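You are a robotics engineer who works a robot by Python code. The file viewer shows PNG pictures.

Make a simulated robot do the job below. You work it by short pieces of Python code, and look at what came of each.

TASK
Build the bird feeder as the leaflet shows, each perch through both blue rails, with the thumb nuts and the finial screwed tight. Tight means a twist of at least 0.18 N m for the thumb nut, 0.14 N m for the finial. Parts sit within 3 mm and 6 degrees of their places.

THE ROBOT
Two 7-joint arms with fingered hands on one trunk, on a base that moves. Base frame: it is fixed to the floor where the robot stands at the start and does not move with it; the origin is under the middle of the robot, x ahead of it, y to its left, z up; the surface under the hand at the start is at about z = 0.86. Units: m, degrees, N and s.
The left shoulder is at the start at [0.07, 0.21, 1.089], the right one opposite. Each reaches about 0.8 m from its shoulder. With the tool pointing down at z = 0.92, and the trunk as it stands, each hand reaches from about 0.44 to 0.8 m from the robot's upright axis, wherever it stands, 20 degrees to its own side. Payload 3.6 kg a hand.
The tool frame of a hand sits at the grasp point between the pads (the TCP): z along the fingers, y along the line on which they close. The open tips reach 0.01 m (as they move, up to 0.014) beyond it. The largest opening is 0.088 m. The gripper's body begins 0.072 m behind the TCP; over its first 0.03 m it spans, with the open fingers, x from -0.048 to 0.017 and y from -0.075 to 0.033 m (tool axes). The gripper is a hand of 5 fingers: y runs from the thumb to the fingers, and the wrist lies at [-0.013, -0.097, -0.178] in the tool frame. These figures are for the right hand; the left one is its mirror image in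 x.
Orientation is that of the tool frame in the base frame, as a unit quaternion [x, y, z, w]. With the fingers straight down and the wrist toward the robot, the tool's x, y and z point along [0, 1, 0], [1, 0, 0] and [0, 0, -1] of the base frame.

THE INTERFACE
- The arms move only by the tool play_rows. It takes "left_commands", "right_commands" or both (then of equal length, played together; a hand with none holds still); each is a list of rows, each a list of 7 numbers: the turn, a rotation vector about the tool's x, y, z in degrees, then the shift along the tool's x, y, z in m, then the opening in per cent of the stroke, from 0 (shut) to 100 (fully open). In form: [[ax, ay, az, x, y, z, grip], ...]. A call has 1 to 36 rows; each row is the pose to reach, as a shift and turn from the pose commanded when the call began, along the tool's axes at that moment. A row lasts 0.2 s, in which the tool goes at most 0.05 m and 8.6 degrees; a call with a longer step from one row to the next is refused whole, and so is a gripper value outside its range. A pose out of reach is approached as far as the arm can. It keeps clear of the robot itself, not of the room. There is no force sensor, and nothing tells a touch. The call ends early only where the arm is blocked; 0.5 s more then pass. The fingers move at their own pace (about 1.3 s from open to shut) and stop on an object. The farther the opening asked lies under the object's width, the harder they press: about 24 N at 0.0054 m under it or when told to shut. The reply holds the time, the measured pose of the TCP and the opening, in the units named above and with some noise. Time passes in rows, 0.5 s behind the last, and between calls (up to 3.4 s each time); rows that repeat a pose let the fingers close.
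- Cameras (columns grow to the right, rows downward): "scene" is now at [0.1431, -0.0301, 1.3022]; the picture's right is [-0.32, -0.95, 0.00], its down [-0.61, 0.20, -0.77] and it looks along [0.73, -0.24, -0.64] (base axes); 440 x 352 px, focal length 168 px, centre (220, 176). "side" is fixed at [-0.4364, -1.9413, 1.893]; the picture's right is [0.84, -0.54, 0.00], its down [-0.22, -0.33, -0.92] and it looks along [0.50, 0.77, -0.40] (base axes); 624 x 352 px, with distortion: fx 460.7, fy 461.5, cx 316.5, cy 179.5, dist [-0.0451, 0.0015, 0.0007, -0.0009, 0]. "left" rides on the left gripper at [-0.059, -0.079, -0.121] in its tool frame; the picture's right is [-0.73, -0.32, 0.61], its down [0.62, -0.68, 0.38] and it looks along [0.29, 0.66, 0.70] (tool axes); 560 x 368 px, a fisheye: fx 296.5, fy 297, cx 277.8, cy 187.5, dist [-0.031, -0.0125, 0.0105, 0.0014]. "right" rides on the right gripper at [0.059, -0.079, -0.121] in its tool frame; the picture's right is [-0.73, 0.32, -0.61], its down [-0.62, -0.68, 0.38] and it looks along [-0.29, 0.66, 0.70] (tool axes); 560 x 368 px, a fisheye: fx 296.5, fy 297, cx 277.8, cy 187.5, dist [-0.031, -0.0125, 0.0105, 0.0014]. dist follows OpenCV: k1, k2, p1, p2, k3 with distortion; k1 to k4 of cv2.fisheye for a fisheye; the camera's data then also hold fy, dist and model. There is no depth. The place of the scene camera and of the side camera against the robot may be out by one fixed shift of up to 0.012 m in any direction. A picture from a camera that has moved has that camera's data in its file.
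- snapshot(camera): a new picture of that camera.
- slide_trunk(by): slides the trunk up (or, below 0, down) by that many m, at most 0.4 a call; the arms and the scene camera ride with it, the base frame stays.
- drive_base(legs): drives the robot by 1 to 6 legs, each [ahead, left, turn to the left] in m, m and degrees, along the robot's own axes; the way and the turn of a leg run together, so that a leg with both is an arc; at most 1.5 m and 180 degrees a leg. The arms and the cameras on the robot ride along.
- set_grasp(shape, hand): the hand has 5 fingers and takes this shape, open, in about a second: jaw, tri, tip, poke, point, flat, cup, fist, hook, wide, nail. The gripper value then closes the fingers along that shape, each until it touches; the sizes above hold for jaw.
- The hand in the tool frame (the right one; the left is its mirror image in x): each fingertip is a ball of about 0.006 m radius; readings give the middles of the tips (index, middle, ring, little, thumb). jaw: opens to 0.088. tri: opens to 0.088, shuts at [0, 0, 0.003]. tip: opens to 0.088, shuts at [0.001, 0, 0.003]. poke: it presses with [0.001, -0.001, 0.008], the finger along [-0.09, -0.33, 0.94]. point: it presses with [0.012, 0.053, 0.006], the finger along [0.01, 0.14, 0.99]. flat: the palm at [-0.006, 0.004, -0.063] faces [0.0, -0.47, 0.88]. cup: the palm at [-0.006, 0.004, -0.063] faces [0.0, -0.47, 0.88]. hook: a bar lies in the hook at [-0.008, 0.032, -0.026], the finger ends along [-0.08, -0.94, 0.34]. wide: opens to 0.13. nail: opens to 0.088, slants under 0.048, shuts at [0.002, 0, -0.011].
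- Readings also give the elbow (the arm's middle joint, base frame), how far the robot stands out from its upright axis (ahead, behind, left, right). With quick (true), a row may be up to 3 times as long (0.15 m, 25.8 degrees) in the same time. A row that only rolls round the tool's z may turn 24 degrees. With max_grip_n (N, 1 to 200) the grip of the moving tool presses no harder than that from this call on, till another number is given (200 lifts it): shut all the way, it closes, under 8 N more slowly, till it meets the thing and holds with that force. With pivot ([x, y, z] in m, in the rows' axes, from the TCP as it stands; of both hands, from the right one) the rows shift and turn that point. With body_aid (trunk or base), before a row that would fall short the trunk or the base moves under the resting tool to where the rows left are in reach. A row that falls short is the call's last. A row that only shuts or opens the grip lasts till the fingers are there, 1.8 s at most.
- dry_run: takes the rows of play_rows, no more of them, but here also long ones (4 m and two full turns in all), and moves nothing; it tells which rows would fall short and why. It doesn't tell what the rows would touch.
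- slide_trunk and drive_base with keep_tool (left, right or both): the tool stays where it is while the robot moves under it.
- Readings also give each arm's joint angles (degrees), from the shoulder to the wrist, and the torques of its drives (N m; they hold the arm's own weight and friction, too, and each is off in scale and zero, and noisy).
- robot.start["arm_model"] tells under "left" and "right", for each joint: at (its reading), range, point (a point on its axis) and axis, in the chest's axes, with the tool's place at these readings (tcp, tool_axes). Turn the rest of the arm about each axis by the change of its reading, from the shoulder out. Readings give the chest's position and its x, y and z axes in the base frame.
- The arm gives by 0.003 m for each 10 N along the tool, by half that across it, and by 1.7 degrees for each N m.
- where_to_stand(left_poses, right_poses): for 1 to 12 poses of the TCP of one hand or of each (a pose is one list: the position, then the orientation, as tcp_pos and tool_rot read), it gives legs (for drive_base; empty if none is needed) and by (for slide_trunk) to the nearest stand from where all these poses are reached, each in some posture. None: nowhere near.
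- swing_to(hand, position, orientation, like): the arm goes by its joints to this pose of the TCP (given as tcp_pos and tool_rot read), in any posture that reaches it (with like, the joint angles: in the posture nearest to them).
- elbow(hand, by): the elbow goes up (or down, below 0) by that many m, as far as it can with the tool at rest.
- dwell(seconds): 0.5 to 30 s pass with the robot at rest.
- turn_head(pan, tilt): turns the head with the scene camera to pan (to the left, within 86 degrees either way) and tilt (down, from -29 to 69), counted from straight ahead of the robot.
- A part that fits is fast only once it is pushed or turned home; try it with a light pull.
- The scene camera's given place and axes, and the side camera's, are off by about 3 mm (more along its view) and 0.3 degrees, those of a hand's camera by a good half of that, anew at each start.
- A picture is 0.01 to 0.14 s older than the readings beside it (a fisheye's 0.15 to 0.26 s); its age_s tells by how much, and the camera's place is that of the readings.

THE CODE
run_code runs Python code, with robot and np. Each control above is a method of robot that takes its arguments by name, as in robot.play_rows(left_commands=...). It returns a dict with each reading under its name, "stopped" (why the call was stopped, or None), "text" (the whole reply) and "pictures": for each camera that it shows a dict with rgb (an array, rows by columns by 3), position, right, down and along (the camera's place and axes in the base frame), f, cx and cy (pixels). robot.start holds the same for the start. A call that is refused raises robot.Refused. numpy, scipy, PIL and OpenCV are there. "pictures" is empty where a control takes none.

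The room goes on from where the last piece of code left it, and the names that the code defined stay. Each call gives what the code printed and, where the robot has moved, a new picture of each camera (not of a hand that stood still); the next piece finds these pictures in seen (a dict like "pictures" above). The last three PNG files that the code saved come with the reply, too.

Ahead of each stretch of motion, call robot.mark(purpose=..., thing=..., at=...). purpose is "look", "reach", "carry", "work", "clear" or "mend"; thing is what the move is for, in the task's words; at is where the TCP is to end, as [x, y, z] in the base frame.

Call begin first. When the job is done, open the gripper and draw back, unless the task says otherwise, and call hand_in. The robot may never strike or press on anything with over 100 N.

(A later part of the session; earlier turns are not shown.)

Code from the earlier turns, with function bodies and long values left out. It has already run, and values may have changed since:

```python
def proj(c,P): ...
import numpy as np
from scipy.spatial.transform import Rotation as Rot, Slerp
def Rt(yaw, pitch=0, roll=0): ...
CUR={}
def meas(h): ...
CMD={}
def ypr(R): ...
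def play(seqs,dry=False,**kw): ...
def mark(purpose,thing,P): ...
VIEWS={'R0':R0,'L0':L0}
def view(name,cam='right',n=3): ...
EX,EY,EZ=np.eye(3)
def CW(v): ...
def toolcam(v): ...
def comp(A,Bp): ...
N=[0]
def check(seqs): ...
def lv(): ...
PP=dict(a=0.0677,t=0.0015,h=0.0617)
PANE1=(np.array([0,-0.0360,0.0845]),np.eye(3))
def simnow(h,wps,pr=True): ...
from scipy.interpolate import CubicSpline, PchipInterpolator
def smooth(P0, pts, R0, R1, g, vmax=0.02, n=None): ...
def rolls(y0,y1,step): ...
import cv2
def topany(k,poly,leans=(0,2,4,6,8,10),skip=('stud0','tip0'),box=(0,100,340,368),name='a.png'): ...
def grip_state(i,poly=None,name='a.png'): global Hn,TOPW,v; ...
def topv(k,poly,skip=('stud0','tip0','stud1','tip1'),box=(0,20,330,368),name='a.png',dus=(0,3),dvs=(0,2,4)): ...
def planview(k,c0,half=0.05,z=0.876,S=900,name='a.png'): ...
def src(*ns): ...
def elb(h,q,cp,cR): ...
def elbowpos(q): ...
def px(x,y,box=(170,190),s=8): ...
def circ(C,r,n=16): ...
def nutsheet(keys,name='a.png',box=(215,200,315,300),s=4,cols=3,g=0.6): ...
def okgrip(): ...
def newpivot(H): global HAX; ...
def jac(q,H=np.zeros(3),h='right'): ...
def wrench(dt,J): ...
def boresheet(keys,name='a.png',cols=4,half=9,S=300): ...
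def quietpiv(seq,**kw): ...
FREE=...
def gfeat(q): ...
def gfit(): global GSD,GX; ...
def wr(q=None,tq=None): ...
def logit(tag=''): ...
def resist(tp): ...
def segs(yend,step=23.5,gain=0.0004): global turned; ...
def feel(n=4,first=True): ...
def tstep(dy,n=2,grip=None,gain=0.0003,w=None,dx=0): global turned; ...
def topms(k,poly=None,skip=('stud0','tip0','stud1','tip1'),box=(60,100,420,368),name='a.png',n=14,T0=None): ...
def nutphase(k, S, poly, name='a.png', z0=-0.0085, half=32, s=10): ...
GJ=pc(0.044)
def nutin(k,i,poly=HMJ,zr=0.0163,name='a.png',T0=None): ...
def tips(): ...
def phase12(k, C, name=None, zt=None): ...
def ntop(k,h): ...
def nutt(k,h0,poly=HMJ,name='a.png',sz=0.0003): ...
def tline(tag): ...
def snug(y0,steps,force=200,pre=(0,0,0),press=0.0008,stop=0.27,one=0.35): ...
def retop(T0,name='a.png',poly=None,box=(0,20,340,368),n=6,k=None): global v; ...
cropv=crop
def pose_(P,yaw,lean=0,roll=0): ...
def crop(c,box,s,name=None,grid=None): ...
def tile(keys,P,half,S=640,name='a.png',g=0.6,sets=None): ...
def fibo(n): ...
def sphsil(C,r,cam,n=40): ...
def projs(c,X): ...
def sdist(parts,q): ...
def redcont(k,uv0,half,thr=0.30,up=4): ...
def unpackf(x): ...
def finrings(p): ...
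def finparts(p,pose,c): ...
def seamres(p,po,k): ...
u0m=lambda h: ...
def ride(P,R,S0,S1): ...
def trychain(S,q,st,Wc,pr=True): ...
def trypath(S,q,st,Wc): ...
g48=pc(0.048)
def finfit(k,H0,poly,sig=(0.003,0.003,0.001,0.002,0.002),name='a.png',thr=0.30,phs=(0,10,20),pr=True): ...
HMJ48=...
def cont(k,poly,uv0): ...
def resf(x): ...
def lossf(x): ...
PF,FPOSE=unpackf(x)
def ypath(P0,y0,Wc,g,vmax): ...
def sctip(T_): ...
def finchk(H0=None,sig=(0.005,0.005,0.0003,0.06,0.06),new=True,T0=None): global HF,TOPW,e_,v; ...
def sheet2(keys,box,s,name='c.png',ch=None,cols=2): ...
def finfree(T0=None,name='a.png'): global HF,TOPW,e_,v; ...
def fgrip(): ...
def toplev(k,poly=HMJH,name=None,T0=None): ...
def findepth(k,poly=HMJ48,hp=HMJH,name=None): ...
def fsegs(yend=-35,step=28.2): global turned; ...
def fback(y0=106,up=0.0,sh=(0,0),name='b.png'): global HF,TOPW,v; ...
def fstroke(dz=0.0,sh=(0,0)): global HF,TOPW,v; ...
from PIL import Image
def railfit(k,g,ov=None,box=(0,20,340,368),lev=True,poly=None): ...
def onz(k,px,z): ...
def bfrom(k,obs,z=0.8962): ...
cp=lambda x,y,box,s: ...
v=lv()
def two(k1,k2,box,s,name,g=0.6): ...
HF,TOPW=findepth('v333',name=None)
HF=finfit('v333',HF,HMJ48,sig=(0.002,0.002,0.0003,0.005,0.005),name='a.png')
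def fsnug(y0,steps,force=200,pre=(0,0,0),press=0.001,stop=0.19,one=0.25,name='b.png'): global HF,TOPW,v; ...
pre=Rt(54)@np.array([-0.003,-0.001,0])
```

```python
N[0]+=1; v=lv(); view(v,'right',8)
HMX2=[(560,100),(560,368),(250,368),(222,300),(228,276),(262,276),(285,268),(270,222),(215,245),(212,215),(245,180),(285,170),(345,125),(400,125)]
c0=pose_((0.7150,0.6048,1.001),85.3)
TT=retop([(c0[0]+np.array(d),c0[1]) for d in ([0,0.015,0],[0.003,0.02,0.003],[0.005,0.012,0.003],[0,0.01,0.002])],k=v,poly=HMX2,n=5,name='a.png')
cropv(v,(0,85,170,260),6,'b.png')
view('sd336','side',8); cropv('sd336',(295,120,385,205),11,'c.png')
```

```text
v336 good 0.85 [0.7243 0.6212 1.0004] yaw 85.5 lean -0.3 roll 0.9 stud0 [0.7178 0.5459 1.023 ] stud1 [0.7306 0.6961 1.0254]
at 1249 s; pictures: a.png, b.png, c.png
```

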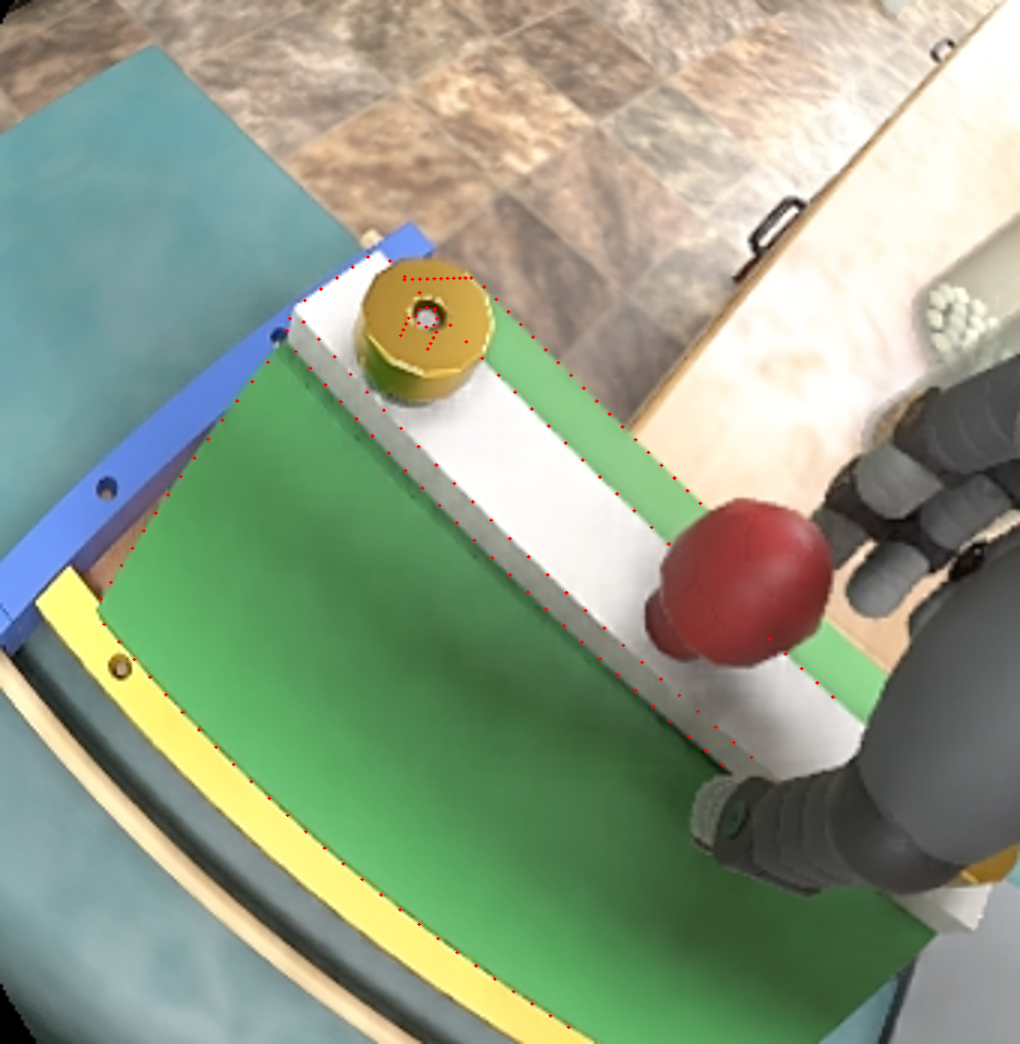

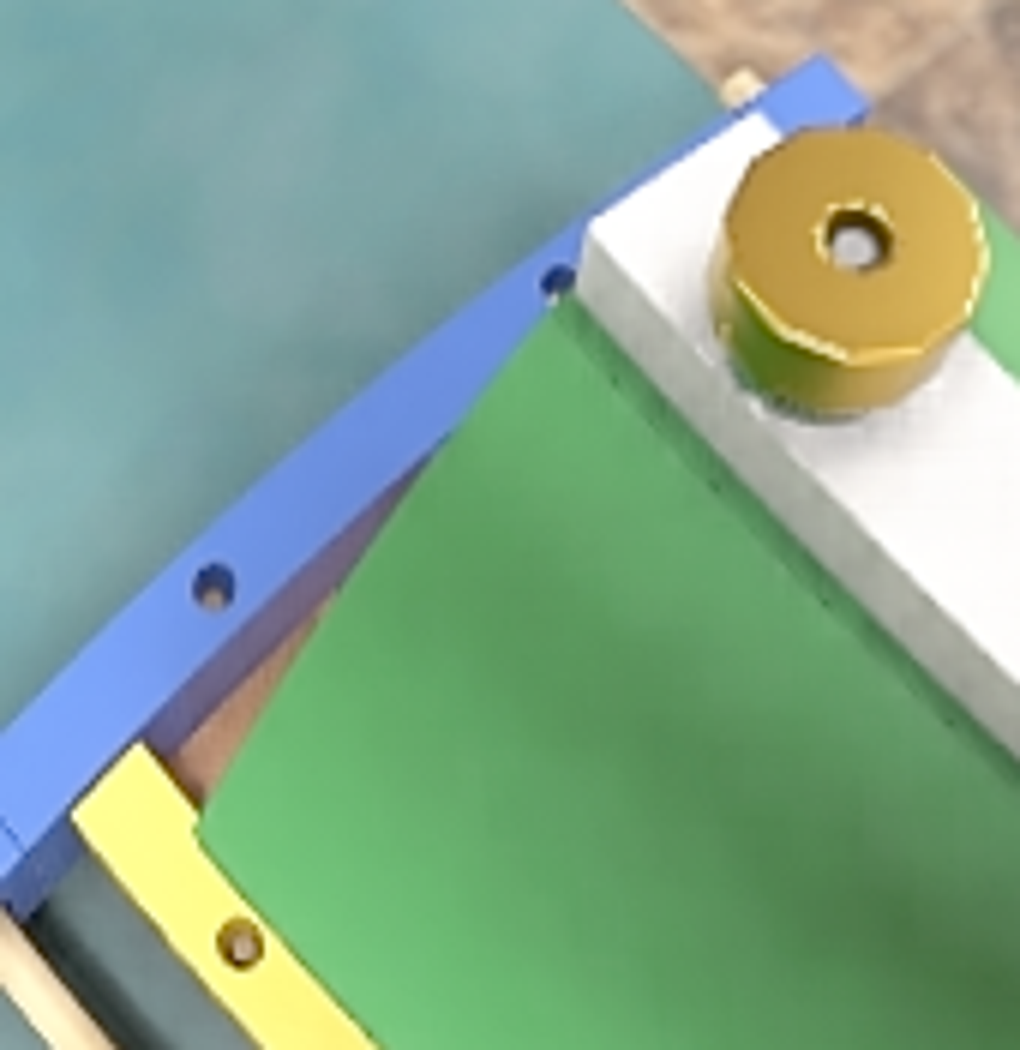

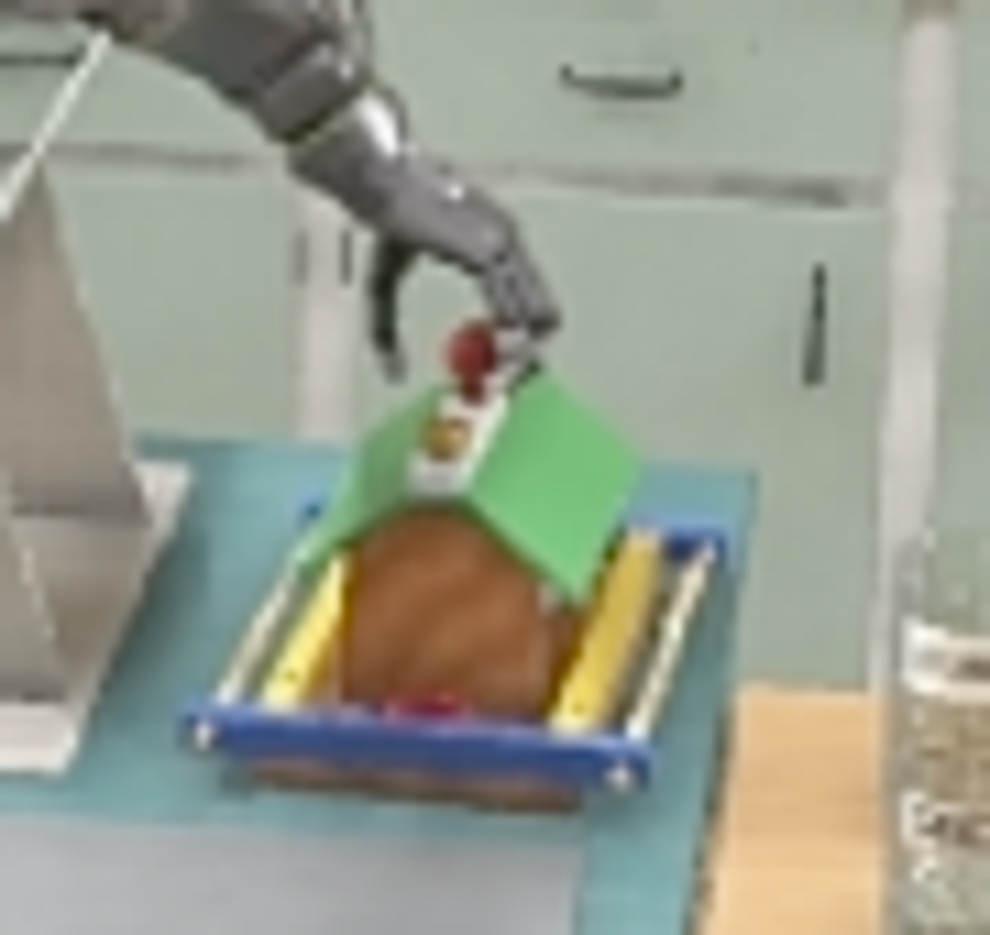

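```python
bx=bfrom(v,[(cp(213,586,(0,85),6),(0.142,0.04)),(cp(561,282,(0,85),6),(0.142,-0.04)),(cp(240,944,(0,85),6),(0.1,0.072))])
TOPG=pose_((0.7243,0.6218,1.0005),85.4)
HMX3=[(560,100),(560,368),(250,368),(222,300),(228,276),(262,276),(285,268),(279,222),(277,205),(270,188),(285,170),(345,125),(400,125)]
HF,TOPW=findepth(v,poly=HMX3,hp=HMX2,name=None)
HF=finfit(v,HF,HMX3,sig=(0.002,0.002,0.0003,0.005,0.005),name='a.png')
print(tips(),wr()[0],CMD['right'][0],meas('right')[0])
```

```text
v336 [0.726 0.621] yaw 86.1 res [-0.3  0.1 -0.6 -0.3  0.9  0.2]
v336 top [0.7241 0.6216 1.0009] yaw 85.1 good 0.92
    base from tip [  0.32  -0.01 -12.29] in tool [17.   7.4 25.8] phase 29
v336 base in tool [16.5  8.2 27. ] barrel mid [16.5  8.7  3. ] axis [-0.    0.02 -1.  ] world [0.7253 0.6211 1.0099] [ 0.018 -0.     1.   ] phase 1 rms px 0.51 216
[[  5.8  27.1   3.4]
 [ -8.8  27.8   2.5]
 [-25.1  28.3  -0.2]
 [-36.1  30.1  -9.9]
 [  0.  -29.7   2.5]] [-0.12120294  0.33604855 -0.68077379 -0.09538253] [0.71694534 0.60253982 1.0393    ] [0.71697515 0.60312315 1.037     ]
at 1249 s; pictures: a.png
```

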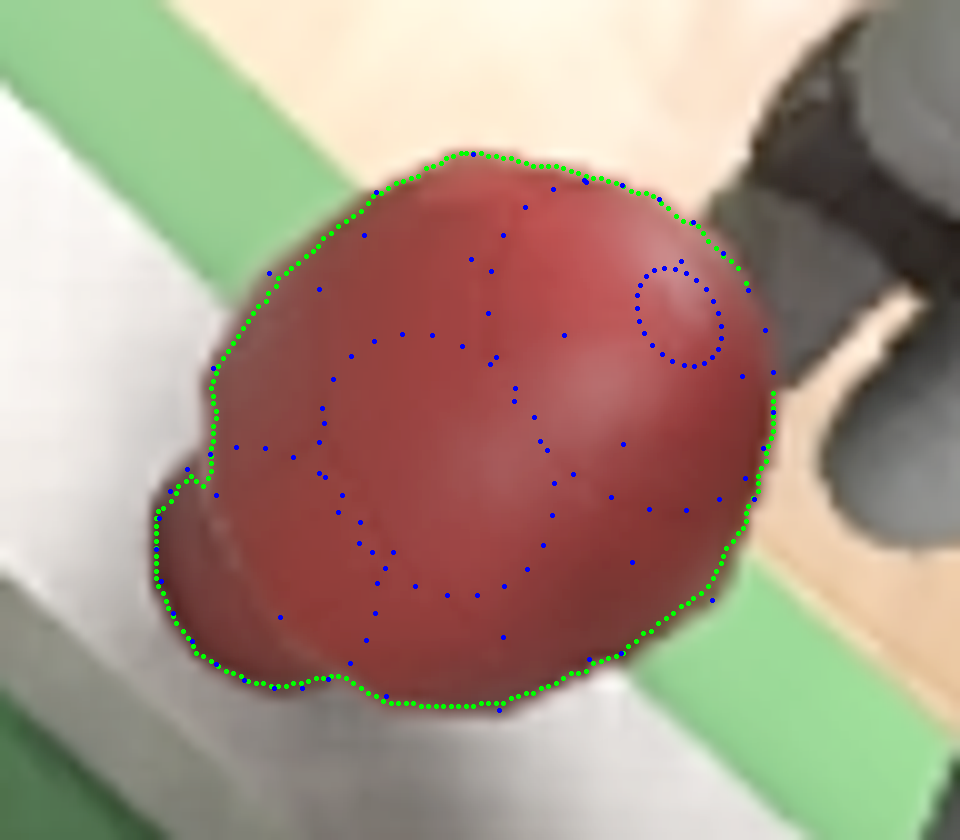

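```python
def phs(k,H0,poly):
    out=[]
    for thr in (0.22,0.26,0.30,0.34):
        try:
            H=finfit(k,H0,poly,sig=(0.001,0.001,0.001,0.005,0.005),name=None,thr=thr,pr=False); W=comp(toolcam(k),H); out.append(np.degrees(np.arctan2(W[1][1,0],W[1][0,0]))%30)
        except Exception as e: out.append(np.nan)
    return np.round(out,1)
I3=HF[1]
up=np.diag([1,-1,-1.])
for k,p_,poly in (('v327',(-1.2,-1,24.6),HMJ48),('v328',(0.3,-0.8,24.6),HMJ48),('v329',(-3.2,-0.4,25.7),HMJ48),('v330',(-1.4,-0.9,26.2),HMJ48),('v333',(-2.5,-0.6,26.2),HMJ48),('v334',(0.2,-0.7,26.2),HMJ48),('v335',(16.8,7.8,26.2),HMX3),('v336',(16.8,7.8,26.2),HMX3)):
    print(k,phs(k,(np.array(p_)/1000,up),poly))
finfit('v334',(np.array((0.2,-0.7,26.2))/1000,up),HMJ48,sig=(0.001,0.001,0.001,0.005,0.005),name='a.png')
def enh(k,box,s):
    a=VIEWS[k]['rgb'][box[1]:box[3],box[0]:box[2]].astype(float); r=a[...,0]; m=(a[...,0]>1.5*a[...,1]); lo,hi=np.percentile(r[m],[3,97]); return Image.fromarray(np.clip((r-lo)/(hi-lo)*255,0,255).astype(np.uint8)).resize((a.shape[1]*s,a.shape[0]*s),Image.BICUBIC)
W_=Image.new('L',(1400,700)); W_.paste(enh('v334',(228,210,298,280),10),(0,0)); W_.paste(enh('v336',(212,180,282,250),10),(700,0)); W_.save('b.png')
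```

```text
v327 [15.8 15.3 15.7 15.2]
v328 [25.6 26.3 25.  23.8]
v329 [22.4 22.3 22.4 22.6]
v330 [23.7 23.6 23.6 24.4]
v333 [7.9 4.7 4.1 5.4]
v334 [29.1 28.2 28.8 28. ]
v335 [0.  0.4 0.2 0.7]
v336 [29.7  0.5  1.1  0. ]
v334 base in tool [-0.9  0.9 29. ] barrel mid [-0.9  1.3  5. ] axis [-0.     0.015 -1.   ] world [0.7169 0.604  1.0092] [ 0.016 -0.     1.   ] phase 29 rms px 0.39 160
at 1249 s; pictures: a.png, b.png
```

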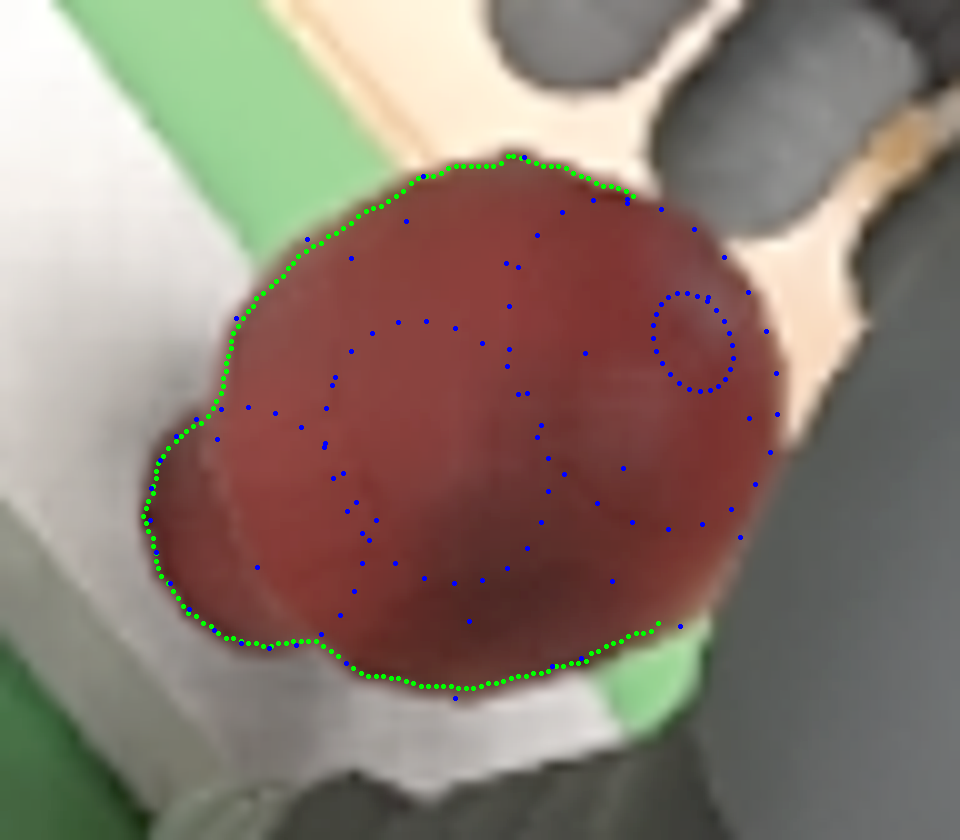

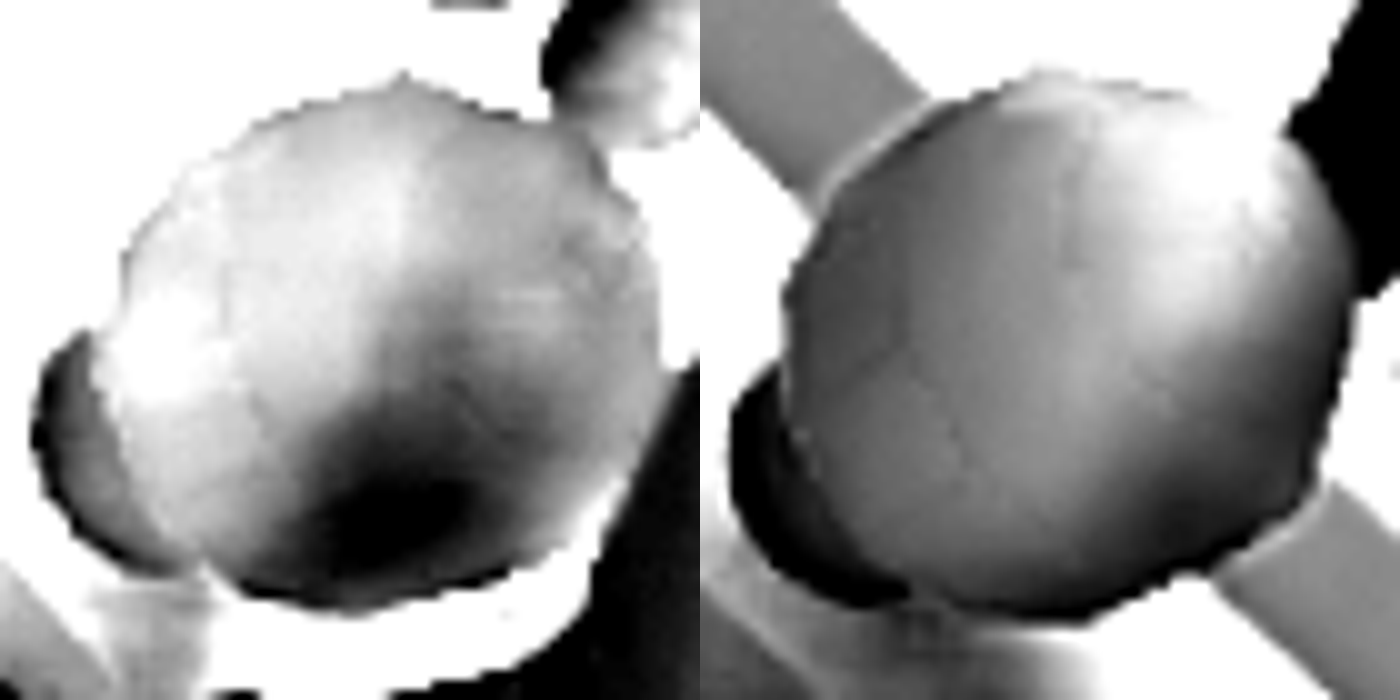

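```python
from scipy.spatial.transform import Slerp
print(np.round(Rt(50,45,0),3), np.round(Rt(50,-45,0),3))
P0,R0_=CMD['right']
pit=45 if Rt(50,45,0)[0,2]>0 else -45
Wp=[(P0+[0.0,-0.002,0.03],1,0),(P0+[-0.003,-0.012,0.06],2,0),(np.array([0.675,0.48,1.10]),22,pit*0.25),(np.array([0.635,0.385,1.04]),42,pit*0.75),(np.array([0.62,0.365,0.965]),48,pit)]
seq=smooth(P0,[w[0] for w in Wp],R0_,R0_,g48,vmax=0.028)
dd=np.r_[0,np.cumsum(np.linalg.norm(np.diff(np.array([P0]+[w[0] for w in Wp]),axis=0),axis=1))]
yy=PchipInterpolator(dd,[1]+[w[1] for w in Wp]); pp=PchipInterpolator(dd,[0]+[w[2] for w in Wp]); n=len(seq); t=np.arange(1,n+1)/n; s=t*t*(3-2*t)
seqO=[(p,Rt(float(yy(dd[-1]*a)),float(pp(dd[-1]*a)),0),g48+(100-g48)*min(1,max(0,(dd[-1]*a-0.03)/0.15))) for (p,_,_),a in zip(seq,s)]
print(n,max(np.degrees(np.linalg.norm(Rot.from_matrix(a[1]@b[1].T).as_rotvec())) for a,b in zip(seqO[1:],seqO[:-1])))
print(check({'right':seqO}))
for p,R_,g in seqO[3::3]+[seqO[-1]]:
    print(np.round(p,3),'cam',np.round(p+R_@[0.059,-0.079,-0.121],3),'wrist',np.round(p+R_@[-0.013,-0.097,-0.178],3))
try: simnow('right',[(p,R_) for p,R_,g in seqO[3::3]+[seqO[-1]]])
except Exception as e: print('sim',e)
cropv('sd336',(215,110,385,270),6,'c.png')
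```

```text
[[-0.766  0.455  0.455]
 [ 0.643  0.542  0.542]
 [ 0.     0.707 -0.707]] [[-0.766  0.455 -0.455]
 [ 0.643  0.542 -0.542]
 [ 0.    -0.707 -0.707]]
21 7.20941843972067
DRY: ['right hand would fall short: row 21 (row 21: joint 2, 3 at its end (1 is at the shoulder); short by 0.005 m and 0.0 degrees; another posture of the arm reaches the last pose; with body_aid the robot looks for a place from which the rows are in reach)']
False
[0.717 0.6   1.076] cam [0.637 0.657 1.197] wrist [0.62  0.585 1.254]
[0.705 0.565 1.1  ] cam [0.617 0.615 1.219] wrist [0.606 0.541 1.275]
[0.676 0.483 1.1  ] cam [0.561 0.502 1.204] wrist [0.561 0.425 1.257]
[0.648 0.412 1.07 ] cam [0.513 0.387 1.145] wrist [0.523 0.305 1.189]
[0.629 0.376 1.02 ] cam [0.491 0.323 1.068] wrist [0.506 0.237 1.102]
[0.621 0.366 0.976] cam [0.483 0.302 1.008] wrist [0.501 0.214 1.037]
[0.62  0.365 0.965] cam [0.482 0.299 0.995] wrist [0.5   0.212 1.022]
     [0.717 0.6   1.076] [1. 0. 0.] [  96.   65. -113.   98.   51.  -68.   91.] [13, 0.127, 'leaf', 0.0]
     [0.705 0.565 1.1  ] [ 6.  2. -0.] [ 100.   74. -113.  107.   49.  -67.   85.] [13, 0.123, 'leaf', 0.0]
     [0.676 0.483 1.1  ] [21. 11. -0.] [ 100.   99. -115.  123.   35.  -52.   70.] [18, 0.073, 'leaf', 0.0001]
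     [0.648 0.412 1.07 ] [36. 25.  0.] [ 100.  121. -126.  123.    9.  -16.   67.] [19, 0.04, 'leaf', 0.0001]
     [0.629 0.376 1.02 ] [44. 38.  0.] [ 118.  137. -142.  109.   -7.   13.   62.] [5, 0.088, 'leaf', 0.0]
     [0.621 0.366 0.976] [48. 44. -0.] [ 130.  146. -146.   96.  -18.   30.   62.] [1, 0.115, 'table', 0.0019]
     [0.62  0.365 0.965] [48. 45. -0.] [ 131.  146. -146.   94.  -19.   33.   62.] [1, 0.109, 'table', 0.0125]
at 1249 s; pictures: scene, side, c.png
```

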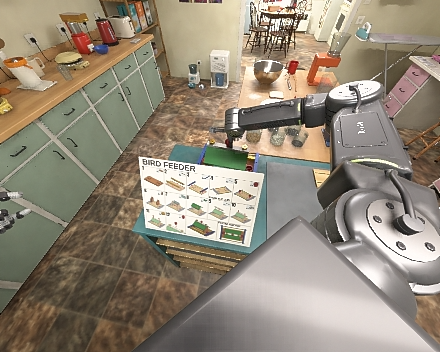

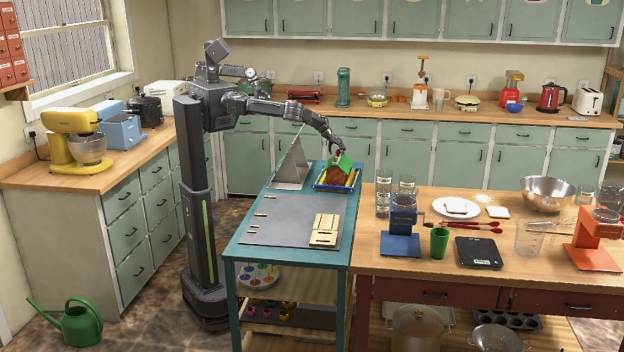

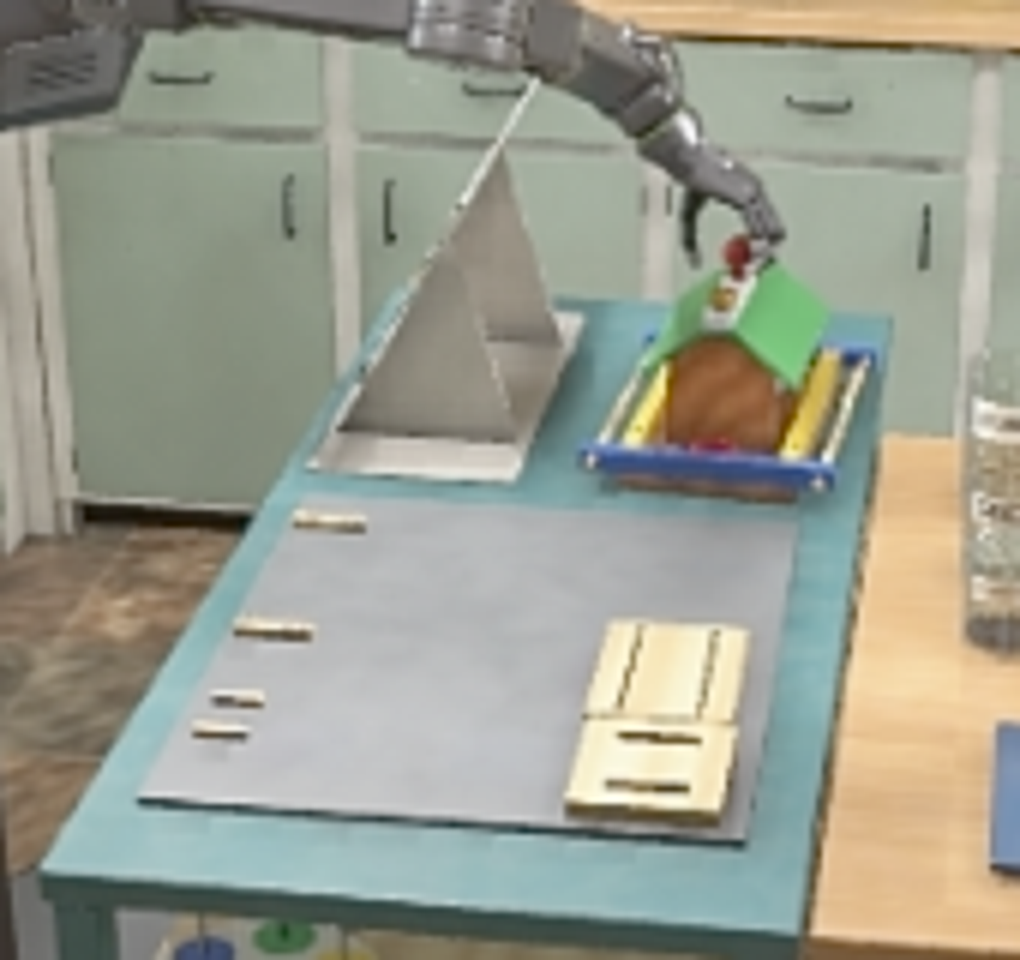

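```python
def outpath(Wp,vmax=0.028):
    seq=smooth(P0,[w[0] for w in Wp],R0_,R0_,g48,vmax=vmax)
    dd=np.r_[0,np.cumsum(np.linalg.norm(np.diff(np.array([P0]+[w[0] for w in Wp]),axis=0),axis=1))]
    yy=PchipInterpolator(dd,[1]+[w[1] for w in Wp]); pp=PchipInterpolator(dd,[0]+[w[2] for w in Wp]); n=len(seq); t=np.arange(1,n+1)/n; s=t*t*(3-2*t)
    return [(p,Rt(float(yy(dd[-1]*a)),float(pp(dd[-1]*a)),0),g48+(100-g48)*min(1,max(0,(dd[-1]*a-0.03)/0.15))) for (p,_,_),a in zip(seq,s)]
for end,yw,pt in (((0.675,0.375,0.965),40,45),((0.67,0.38,0.965),35,45)):
    Wp=[(P0+[0.0,-0.002,0.03],1,0),(P0+[-0.001,-0.012,0.06],2,1),(np.array([0.712,0.49,1.10]),yw*0.4,pt*0.3),(np.array([0.692,0.40,1.04]),yw*0.85,pt*0.75),(np.array(end),yw,pt)]
    seqO=outpath(Wp,0.026)
    print(len(seqO),max(np.degrees(np.linalg.norm(Rot.from_matrix(a[1]@b[1].T).as_rotvec())) for a,b in zip(seqO[1:],seqO[:-1])),check({'right':seqO}))
    p,R_,g=seqO[-1]; print('cam',np.round(p+R_@[0.059,-0.079,-0.121],3))
    simnow('right',[(p,R_) for p,R_,g in seqO[3::2]+[seqO[-1]]])
    if yw==40: seqA=seqO
```

```text
DRY: ['right hand would fall short: row 20, 21 (row 20: joint 2, 3 at its end (1 is at the shoulder); short by 0.007 m and 1.0 degrees; another posture of the arm reaches the last pose; with body_aid the robot looks for a place from which the rows are in reach)']
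21 6.680871240553876 False
cam [0.529 0.329 0.995]
     [0.717 0.6   1.073] [ 1.  0. -0.] [  95.   65. -113.   98.   51.  -67.   91.] [14, 0.126, 'leaf', 0.0]
     [0.716 0.586 1.099] [3. 1. 0.] [  99.   69. -113.  102.   50.  -69.   88.] [12, 0.134, 'leaf', 0.0]
     [0.714 0.543 1.1  ] [ 8.  6. -0.] [  99.   79. -114.  110.   42.  -64.   84.] [14, 0.117, 'leaf', 0.0]
     [0.712 0.488 1.1  ] [16. 14.  0.] [  99.   94. -116.  117.   30.  -52.   78.] [22, 0.093, 'leaf', 0.0]
     [0.704 0.441 1.082] [25. 23. -0.] [  97.  106. -122.  118.   10.  -33.   81.] [25, 0.057, 'leaf', 0.0001]
     [0.694 0.405 1.048] [33. 32.  0.] [ 114.  120. -140.  112.  -22.  -13.   95.] [7, 0.055, 'leaf', 0.0]
     [0.686 0.388 1.016] [37. 38. -0.] [ 132.  137. -146.  103.  -46.    6.  100.] [1, 0.105, 'leaf', 0.0002]
     [0.679 0.378 0.986] [39. 43. -0.] [ 140.  146. -146.   96.  -37.   18.   80.] [1, 0.122, 'leaf', 0.0002]
     [0.676 0.375 0.968] [40. 45. -0.] [ 141.  146. -146.   91.  -30.   24.   73.] [1, 0.114, 'table', 0.0152]
     [0.675 0.375 0.965] [40. 45.  0.] [ 141.  146. -146.   90.  -30.   25.   72.] [1, 0.112, 'table', 0.0176]
21 6.29247772324109 True
cam [0.52  0.347 0.995]
     [0.717 0.6   1.073] [ 1.  0. -0.] [  95.   65. -113.   98.   51.  -67.   91.] [14, 0.126, 'leaf', 0.0]
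     [0.716 0.586 1.099] [2. 1. 0.] [  99.   69. -113.  102.   50.  -69.   88.] [12, 0.134, 'leaf', 0.0]
     [0.714 0.543 1.1  ] [7. 6. 0.] [  99.   79. -114.  110.   42.  -65.   85.] [14, 0.117, 'leaf', 0.0]
     [0.712 0.489 1.1  ] [14. 14.  0.] [  99.   93. -116.  117.   30.  -54.   80.] [21, 0.094, 'leaf', 0.0]
     [0.705 0.441 1.082] [22. 23.  0.] [  97.  106. -122.  119.    9.  -37.   85.] [25, 0.056, 'leaf', 0.0001]
     [0.694 0.405 1.048] [29. 32. -0.] [ 111.  117. -140.  114.  -26.  -20.  102.] [7, 0.05, 'leaf', 0.0002]
     [0.685 0.389 1.016] [32. 38.  0.] [ 135.  141. -146.  107.   58.   -5.   -7.] [1, 0.091, 'leaf', 0.0002]
     [0.676 0.382 0.986] [34. 43. -0.] [ 138.  146. -146.  100.  142.  -11.  -97.] [1, 0.113, 'leaf', 0.0121]
     [0.671 0.38  0.968] [35. 45. -0.] [ 138.  146. -146.   96.  153.  -16. -108.] [1, 0.124, 'table', 0.0297]
     [0.67  0.38  0.965] [35. 45.  0.] [ 138.  146. -146.   96.  153.  -17. -108.] [1, 0.123, 'table', 0.0322]
at 1249 s; pictures: scene, side
```

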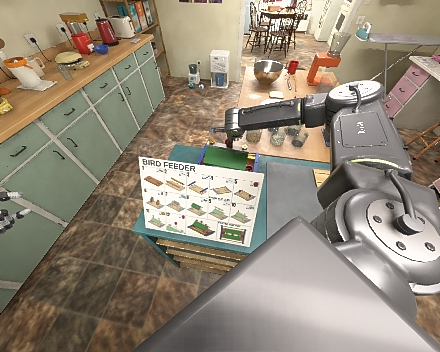

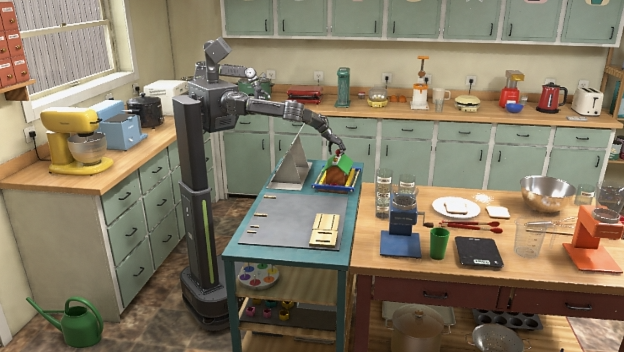

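```python
import io,contextlib,itertools
TB=pose_((0.7255,0.6212,0.8762),85.6)
res_=[]
for u_,v_,z_,yw,pt in itertools.product((0.62,0.67),(0.35,0.41),(0.945,0.98),(50,65),(0,15,30)):
    Wp=[(P0+[0.0,-0.002,0.03],1,0),(P0+[-0.001,-0.012,0.06],2,0.5),(np.array([0.712,0.49,1.10]),yw*0.45,pt*0.3),(np.array([0.35*0.712+0.65*u_,v_+0.01,1.04]),yw*0.88,pt*0.75),(np.array([u_,v_,z_]),yw,pt)]
    sq=outpath(Wp,0.026); p,R_,g=sq[-1]; cam=p+R_@[0.059,-0.079,-0.121]; cb=TB[1].T@(cam-TB[0]); zmax=0.9455-(cam[2]-0.9455)*0.036/(cb[1]-0.072)
    if zmax<0.908 or cb[1]<0.1: continue
    f=io.StringIO()
    with contextlib.redirect_stdout(f): simnow('right',[(p,R_) for p,R_,g in sq[3::2]+[sq[-1]]])
    L_=[eval(l[l.rindex('['):]) for l in f.getvalue().strip().split('\n')]
    print(u_,v_,z_,yw,pt,'cam',np.round(cam,3),'zmax %.3f'%zmax,'margin',min(l[0] for l in L_),'clear',min(l[1] for l in L_),'err',max(l[3] for l in L_), f.getvalue().strip().split('\n')[-1].split('] [')[2])
```

```text
0.62 0.35 0.945 50 15 cam [0.506 0.305 1.041] zmax 0.917 margin 1 clear 0.092 err 0.0001  118.  128. -146.  101.  113.  -18.  -58.
0.62 0.35 0.945 50 30 cam [0.492 0.289 1.01 ] zmax 0.928 margin 1 clear 0.079 err 0.0002   77.   99. -146.   95.   77.   46.    2.
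0.62 0.35 0.945 65 15 cam [0.521 0.277 1.041] zmax 0.913 margin 1 clear 0.1 err 0.0002  125.  127. -146.   92.  124.  -36.  -79.
0.62 0.35 0.945 65 30 cam [0.512 0.258 1.01 ] zmax 0.925 margin 3 clear 0.091 err 0.0001  137.  140. -144.   84.  132.  -49.  -96.
0.62 0.35 0.98 50 30 cam [0.492 0.289 1.045] zmax 0.919 margin 3 clear 0.08 err 0.0002   94.  116. -144.  101.   50.   27.   18.
0.62 0.35 0.98 65 30 cam [0.512 0.258 1.045] zmax 0.914 margin 8 clear 0.091 err 0.0002  131.  139. -139.   91.  132.  -47.  -91.
0.62 0.41 0.945 50 15 cam [0.506 0.365 1.041] zmax 0.918 margin 1 clear 0.062 err 0.0023   96.  104. -146.  106.  -76.  -10.  150.
0.62 0.41 0.945 50 30 cam [0.492 0.349 1.01 ] zmax 0.929 margin 1 clear 0.054 err 0.0001   79.   94. -146.  101.   89.   43.  -10.
0.62 0.41 0.945 65 15 cam [0.521 0.337 1.041] zmax 0.914 margin 1 clear 0.08 err 0.0142  104.  107. -146.  101.  163.  -14. -100.
0.62 0.41 0.945 65 30 cam [0.512 0.318 1.01 ] zmax 0.926 margin 1 clear 0.076 err 0.0002  145.  146. -145.   91.  114.  -47.  -83.
0.62 0.41 0.98 50 15 cam [0.506 0.365 1.076] zmax 0.909 margin 8 clear 0.061 err 0.0001  101.  113. -139.  111.   47.   -4.   24.
0.62 0.41 0.98 50 30 cam [0.492 0.349 1.045] zmax 0.920 margin 1 clear 0.055 err 0.0002   93.  108. -146.  107.   78.   26.   -8.
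0.62 0.41 0.98 65 30 cam [0.512 0.318 1.045] zmax 0.915 margin 1 clear 0.076 err 0.0002  134.  136. -146.   97.  127.  -37.  -84.
0.67 0.35 0.945 50 30 cam [0.542 0.289 1.01 ] zmax 0.918 margin 8 clear 0.087 err 0.0002   71.   92. -139.   85.   76.   47.   11.
0.67 0.35 0.945 65 30 cam [0.562 0.258 1.01 ] zmax 0.909 margin 1 clear 0.094 err 0.0002  149.  136. -146.   72.  127.  -55.  -94.
0.67 0.41 0.945 50 30 cam [0.542 0.349 1.01 ] zmax 0.920 margin 1 clear 0.069 err 0.0002   82.   89. -146.   91.   86.   41.    1.
0.67 0.41 0.945 65 30 cam [0.562 0.318 1.01 ] zmax 0.911 margin 1 clear 0.083 err 0.0001  157.  143. -146.   80.  111.  -53.  -83.
at 1249 s; pictures: none, as the robot has not moved
```

```python
u_,v_,z_,yw,pt=0.66,0.35,0.955,50,32
Wp=[(P0+[0.0,-0.002,0.03],1,0),(P0+[-0.001,-0.012,0.06],2,0.5),(np.array([0.712,0.49,1.10]),yw*0.45,pt*0.3),(np.array([0.35*0.712+0.65*u_,v_+0.01,1.04]),yw*0.88,pt*0.75),(np.array([u_,v_,z_]),yw,pt)]
sq=outpath(Wp,0.025); print(len(sq),max(np.degrees(np.linalg.norm(Rot.from_matrix(a[1]@b[1].T).as_rotvec())) for a,b in zip(sq[1:],sq[:-1])))
simnow('right',[(p,R_) for p,R_,g in sq[3::2]+[sq[-1]]])
if check({'right':sq}):
    mark('clear','finial',sq[-1][0])
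    play({'right':sq})
    N[0]+=1; v=lv(); view(v,'right',10)
    c=CW(v); print(proj(c,np.array([[0.7255,0.6212,0.94]])))
```

```text
24 6.339686340939725
     [0.717 0.601 1.069] [1. 0. 0.] [  95.   64. -114.   97.   50.  -67.   92.] [14, 0.123, 'leaf', 0.0]
     [0.716 0.59  1.099] [2. 1. 0.] [  99.   68. -113.  101.   52.  -69.   88.] [12, 0.137, 'leaf', 0.0]
     [0.715 0.557 1.1  ] [8. 3. 0.] [ 100.   76. -114.  107.   47.  -64.   82.] [17, 0.125, 'leaf', 0.0001]
     [0.713 0.503 1.1  ] [20.  8.  0.] [ 100.   91. -115.  113.   42.  -51.   68.] [23, 0.105, 'leaf', 0.0001]
     [0.707 0.452 1.095] [29. 13. -0.] [  99.  103. -115.  114.   42.  -36.   53.] [30, 0.086, 'leaf', 0.0001]
     [0.695 0.399 1.075] [37. 18. -0.] [  91.  112. -114.  112.   49.  -16.   36.] [30, 0.083, 'leaf', 0.0001]
     [0.682 0.365 1.049] [42. 23.  0.] [  79.  114. -115.  106.   53.    6.   29.] [32, 0.106, 'leaf', 0.0002]
     [0.673 0.356 1.021] [46. 26. -0.] [  83.  112. -126.  101.   52.   17.   26.] [21, 0.143, 'leaf', 0.0001]
     [0.666 0.351 0.989] [49. 29.  0.] [  90.  109. -140.   95.   55.   28.   21.] [7, 0.158, 'leaf', 0.0001]
     [0.662 0.35  0.964] [50. 31.  0.] [  85.  100. -146.   90.   68.   41.   12.] [1, 0.13, 'table', 0.0001]
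     [0.66  0.35  0.955] [50. 32.  0.] [  79.   96. -146.   88.   74.   47.   10.] [1, 0.12, 'table', 0.0]
     [0.66  0.35  0.955] [50. 32.  0.] [  79.   96. -146.   88.   74.   47.   10.] [1, 0.12, 'table', 0.0]
right P [0.6593 0.3506 0.9541] ypr [49.63 31.84  0.07] err mm [-0.7  0.6 -0.9] open 0.0866 
   q [79.5, 95.5, -147.9, 86.9, 74.5, 48.5, 10.1] tq [1.85, 1.97, 2.66, -0.91, 0.13, 0.71, 0.2] elbow [0.439 0.176 1.324] clear {'table': 0.12}
   stand [ 0.038  0.498 45.3  ] chest z 1.3442 t 1254.7
[[186.97793512  82.76846605]]
at 1255 s; pictures: scene, right, side
```

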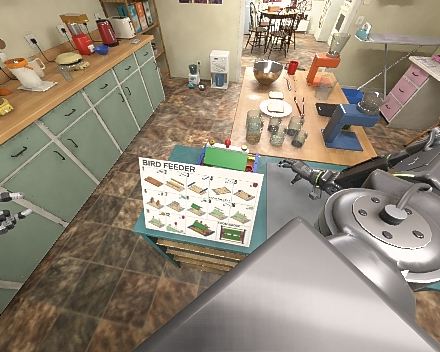

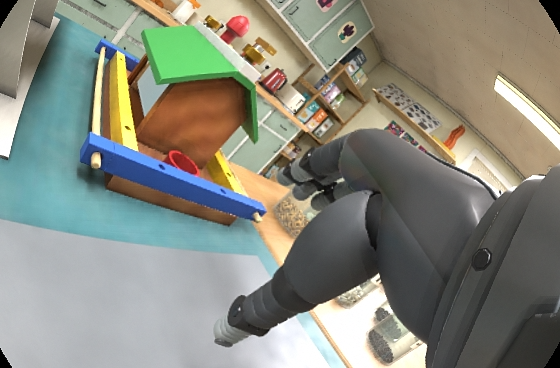

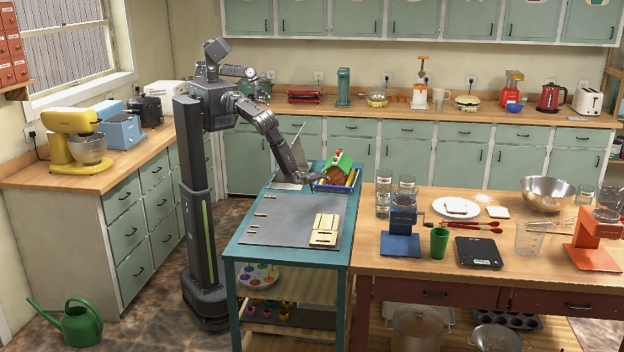

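```python
def rect(k,tgt,fov,size=(1200,1000),name='a.png',g=0.75):
    c=CW(k); o=np.array(c['position']); a=np.array(tgt)-o; a/=np.linalg.norm(a); r=np.cross(a,[0,0,1]); r/=np.linalg.norm(r); d=np.cross(a,r)
    f=size[0]/2/np.tan(np.radians(fov/2)); X,Y_=np.meshgrid(np.arange(size[0])-size[0]/2,np.arange(size[1])-size[1]/2)
    Pw=o+a+X[...,None]/f*r+Y_[...,None]/f*d; uv=proj(c,Pw.reshape(-1,3)).reshape(size[1],size[0],2).astype(np.float32)
    im=cv2.remap((255*(VIEWS[k]['rgb']/255.)**g).astype(np.uint8),uv[...,0],uv[...,1],cv2.INTER_CUBIC)
    if name: Image.fromarray(im).save(name)
    return im,(lambda P_:np.c_[((P_-o)@r)/((P_-o)@a)*f+size[0]/2,((P_-o)@d)/((P_-o)@a)*f+size[1]/2])
im,pj=rect(v,(0.705,0.57,0.935),50,(1300,1000),'a.png')
im2,pj2=rect(v,(0.69,0.61,0.915),22,(1200,1000),'b.png',g=0.6)
print(PANE1,PP)
```

```text
(array([ 0.    , -0.036 ,  0.0845]), array([[1., 0., 0.],
       [0., 1., 0.],
       [0., 0., 1.]])) {'a': 0.0683, 't': 0.0015, 'h': 0.0726}
at 1255 s; pictures: a.png, b.png
```

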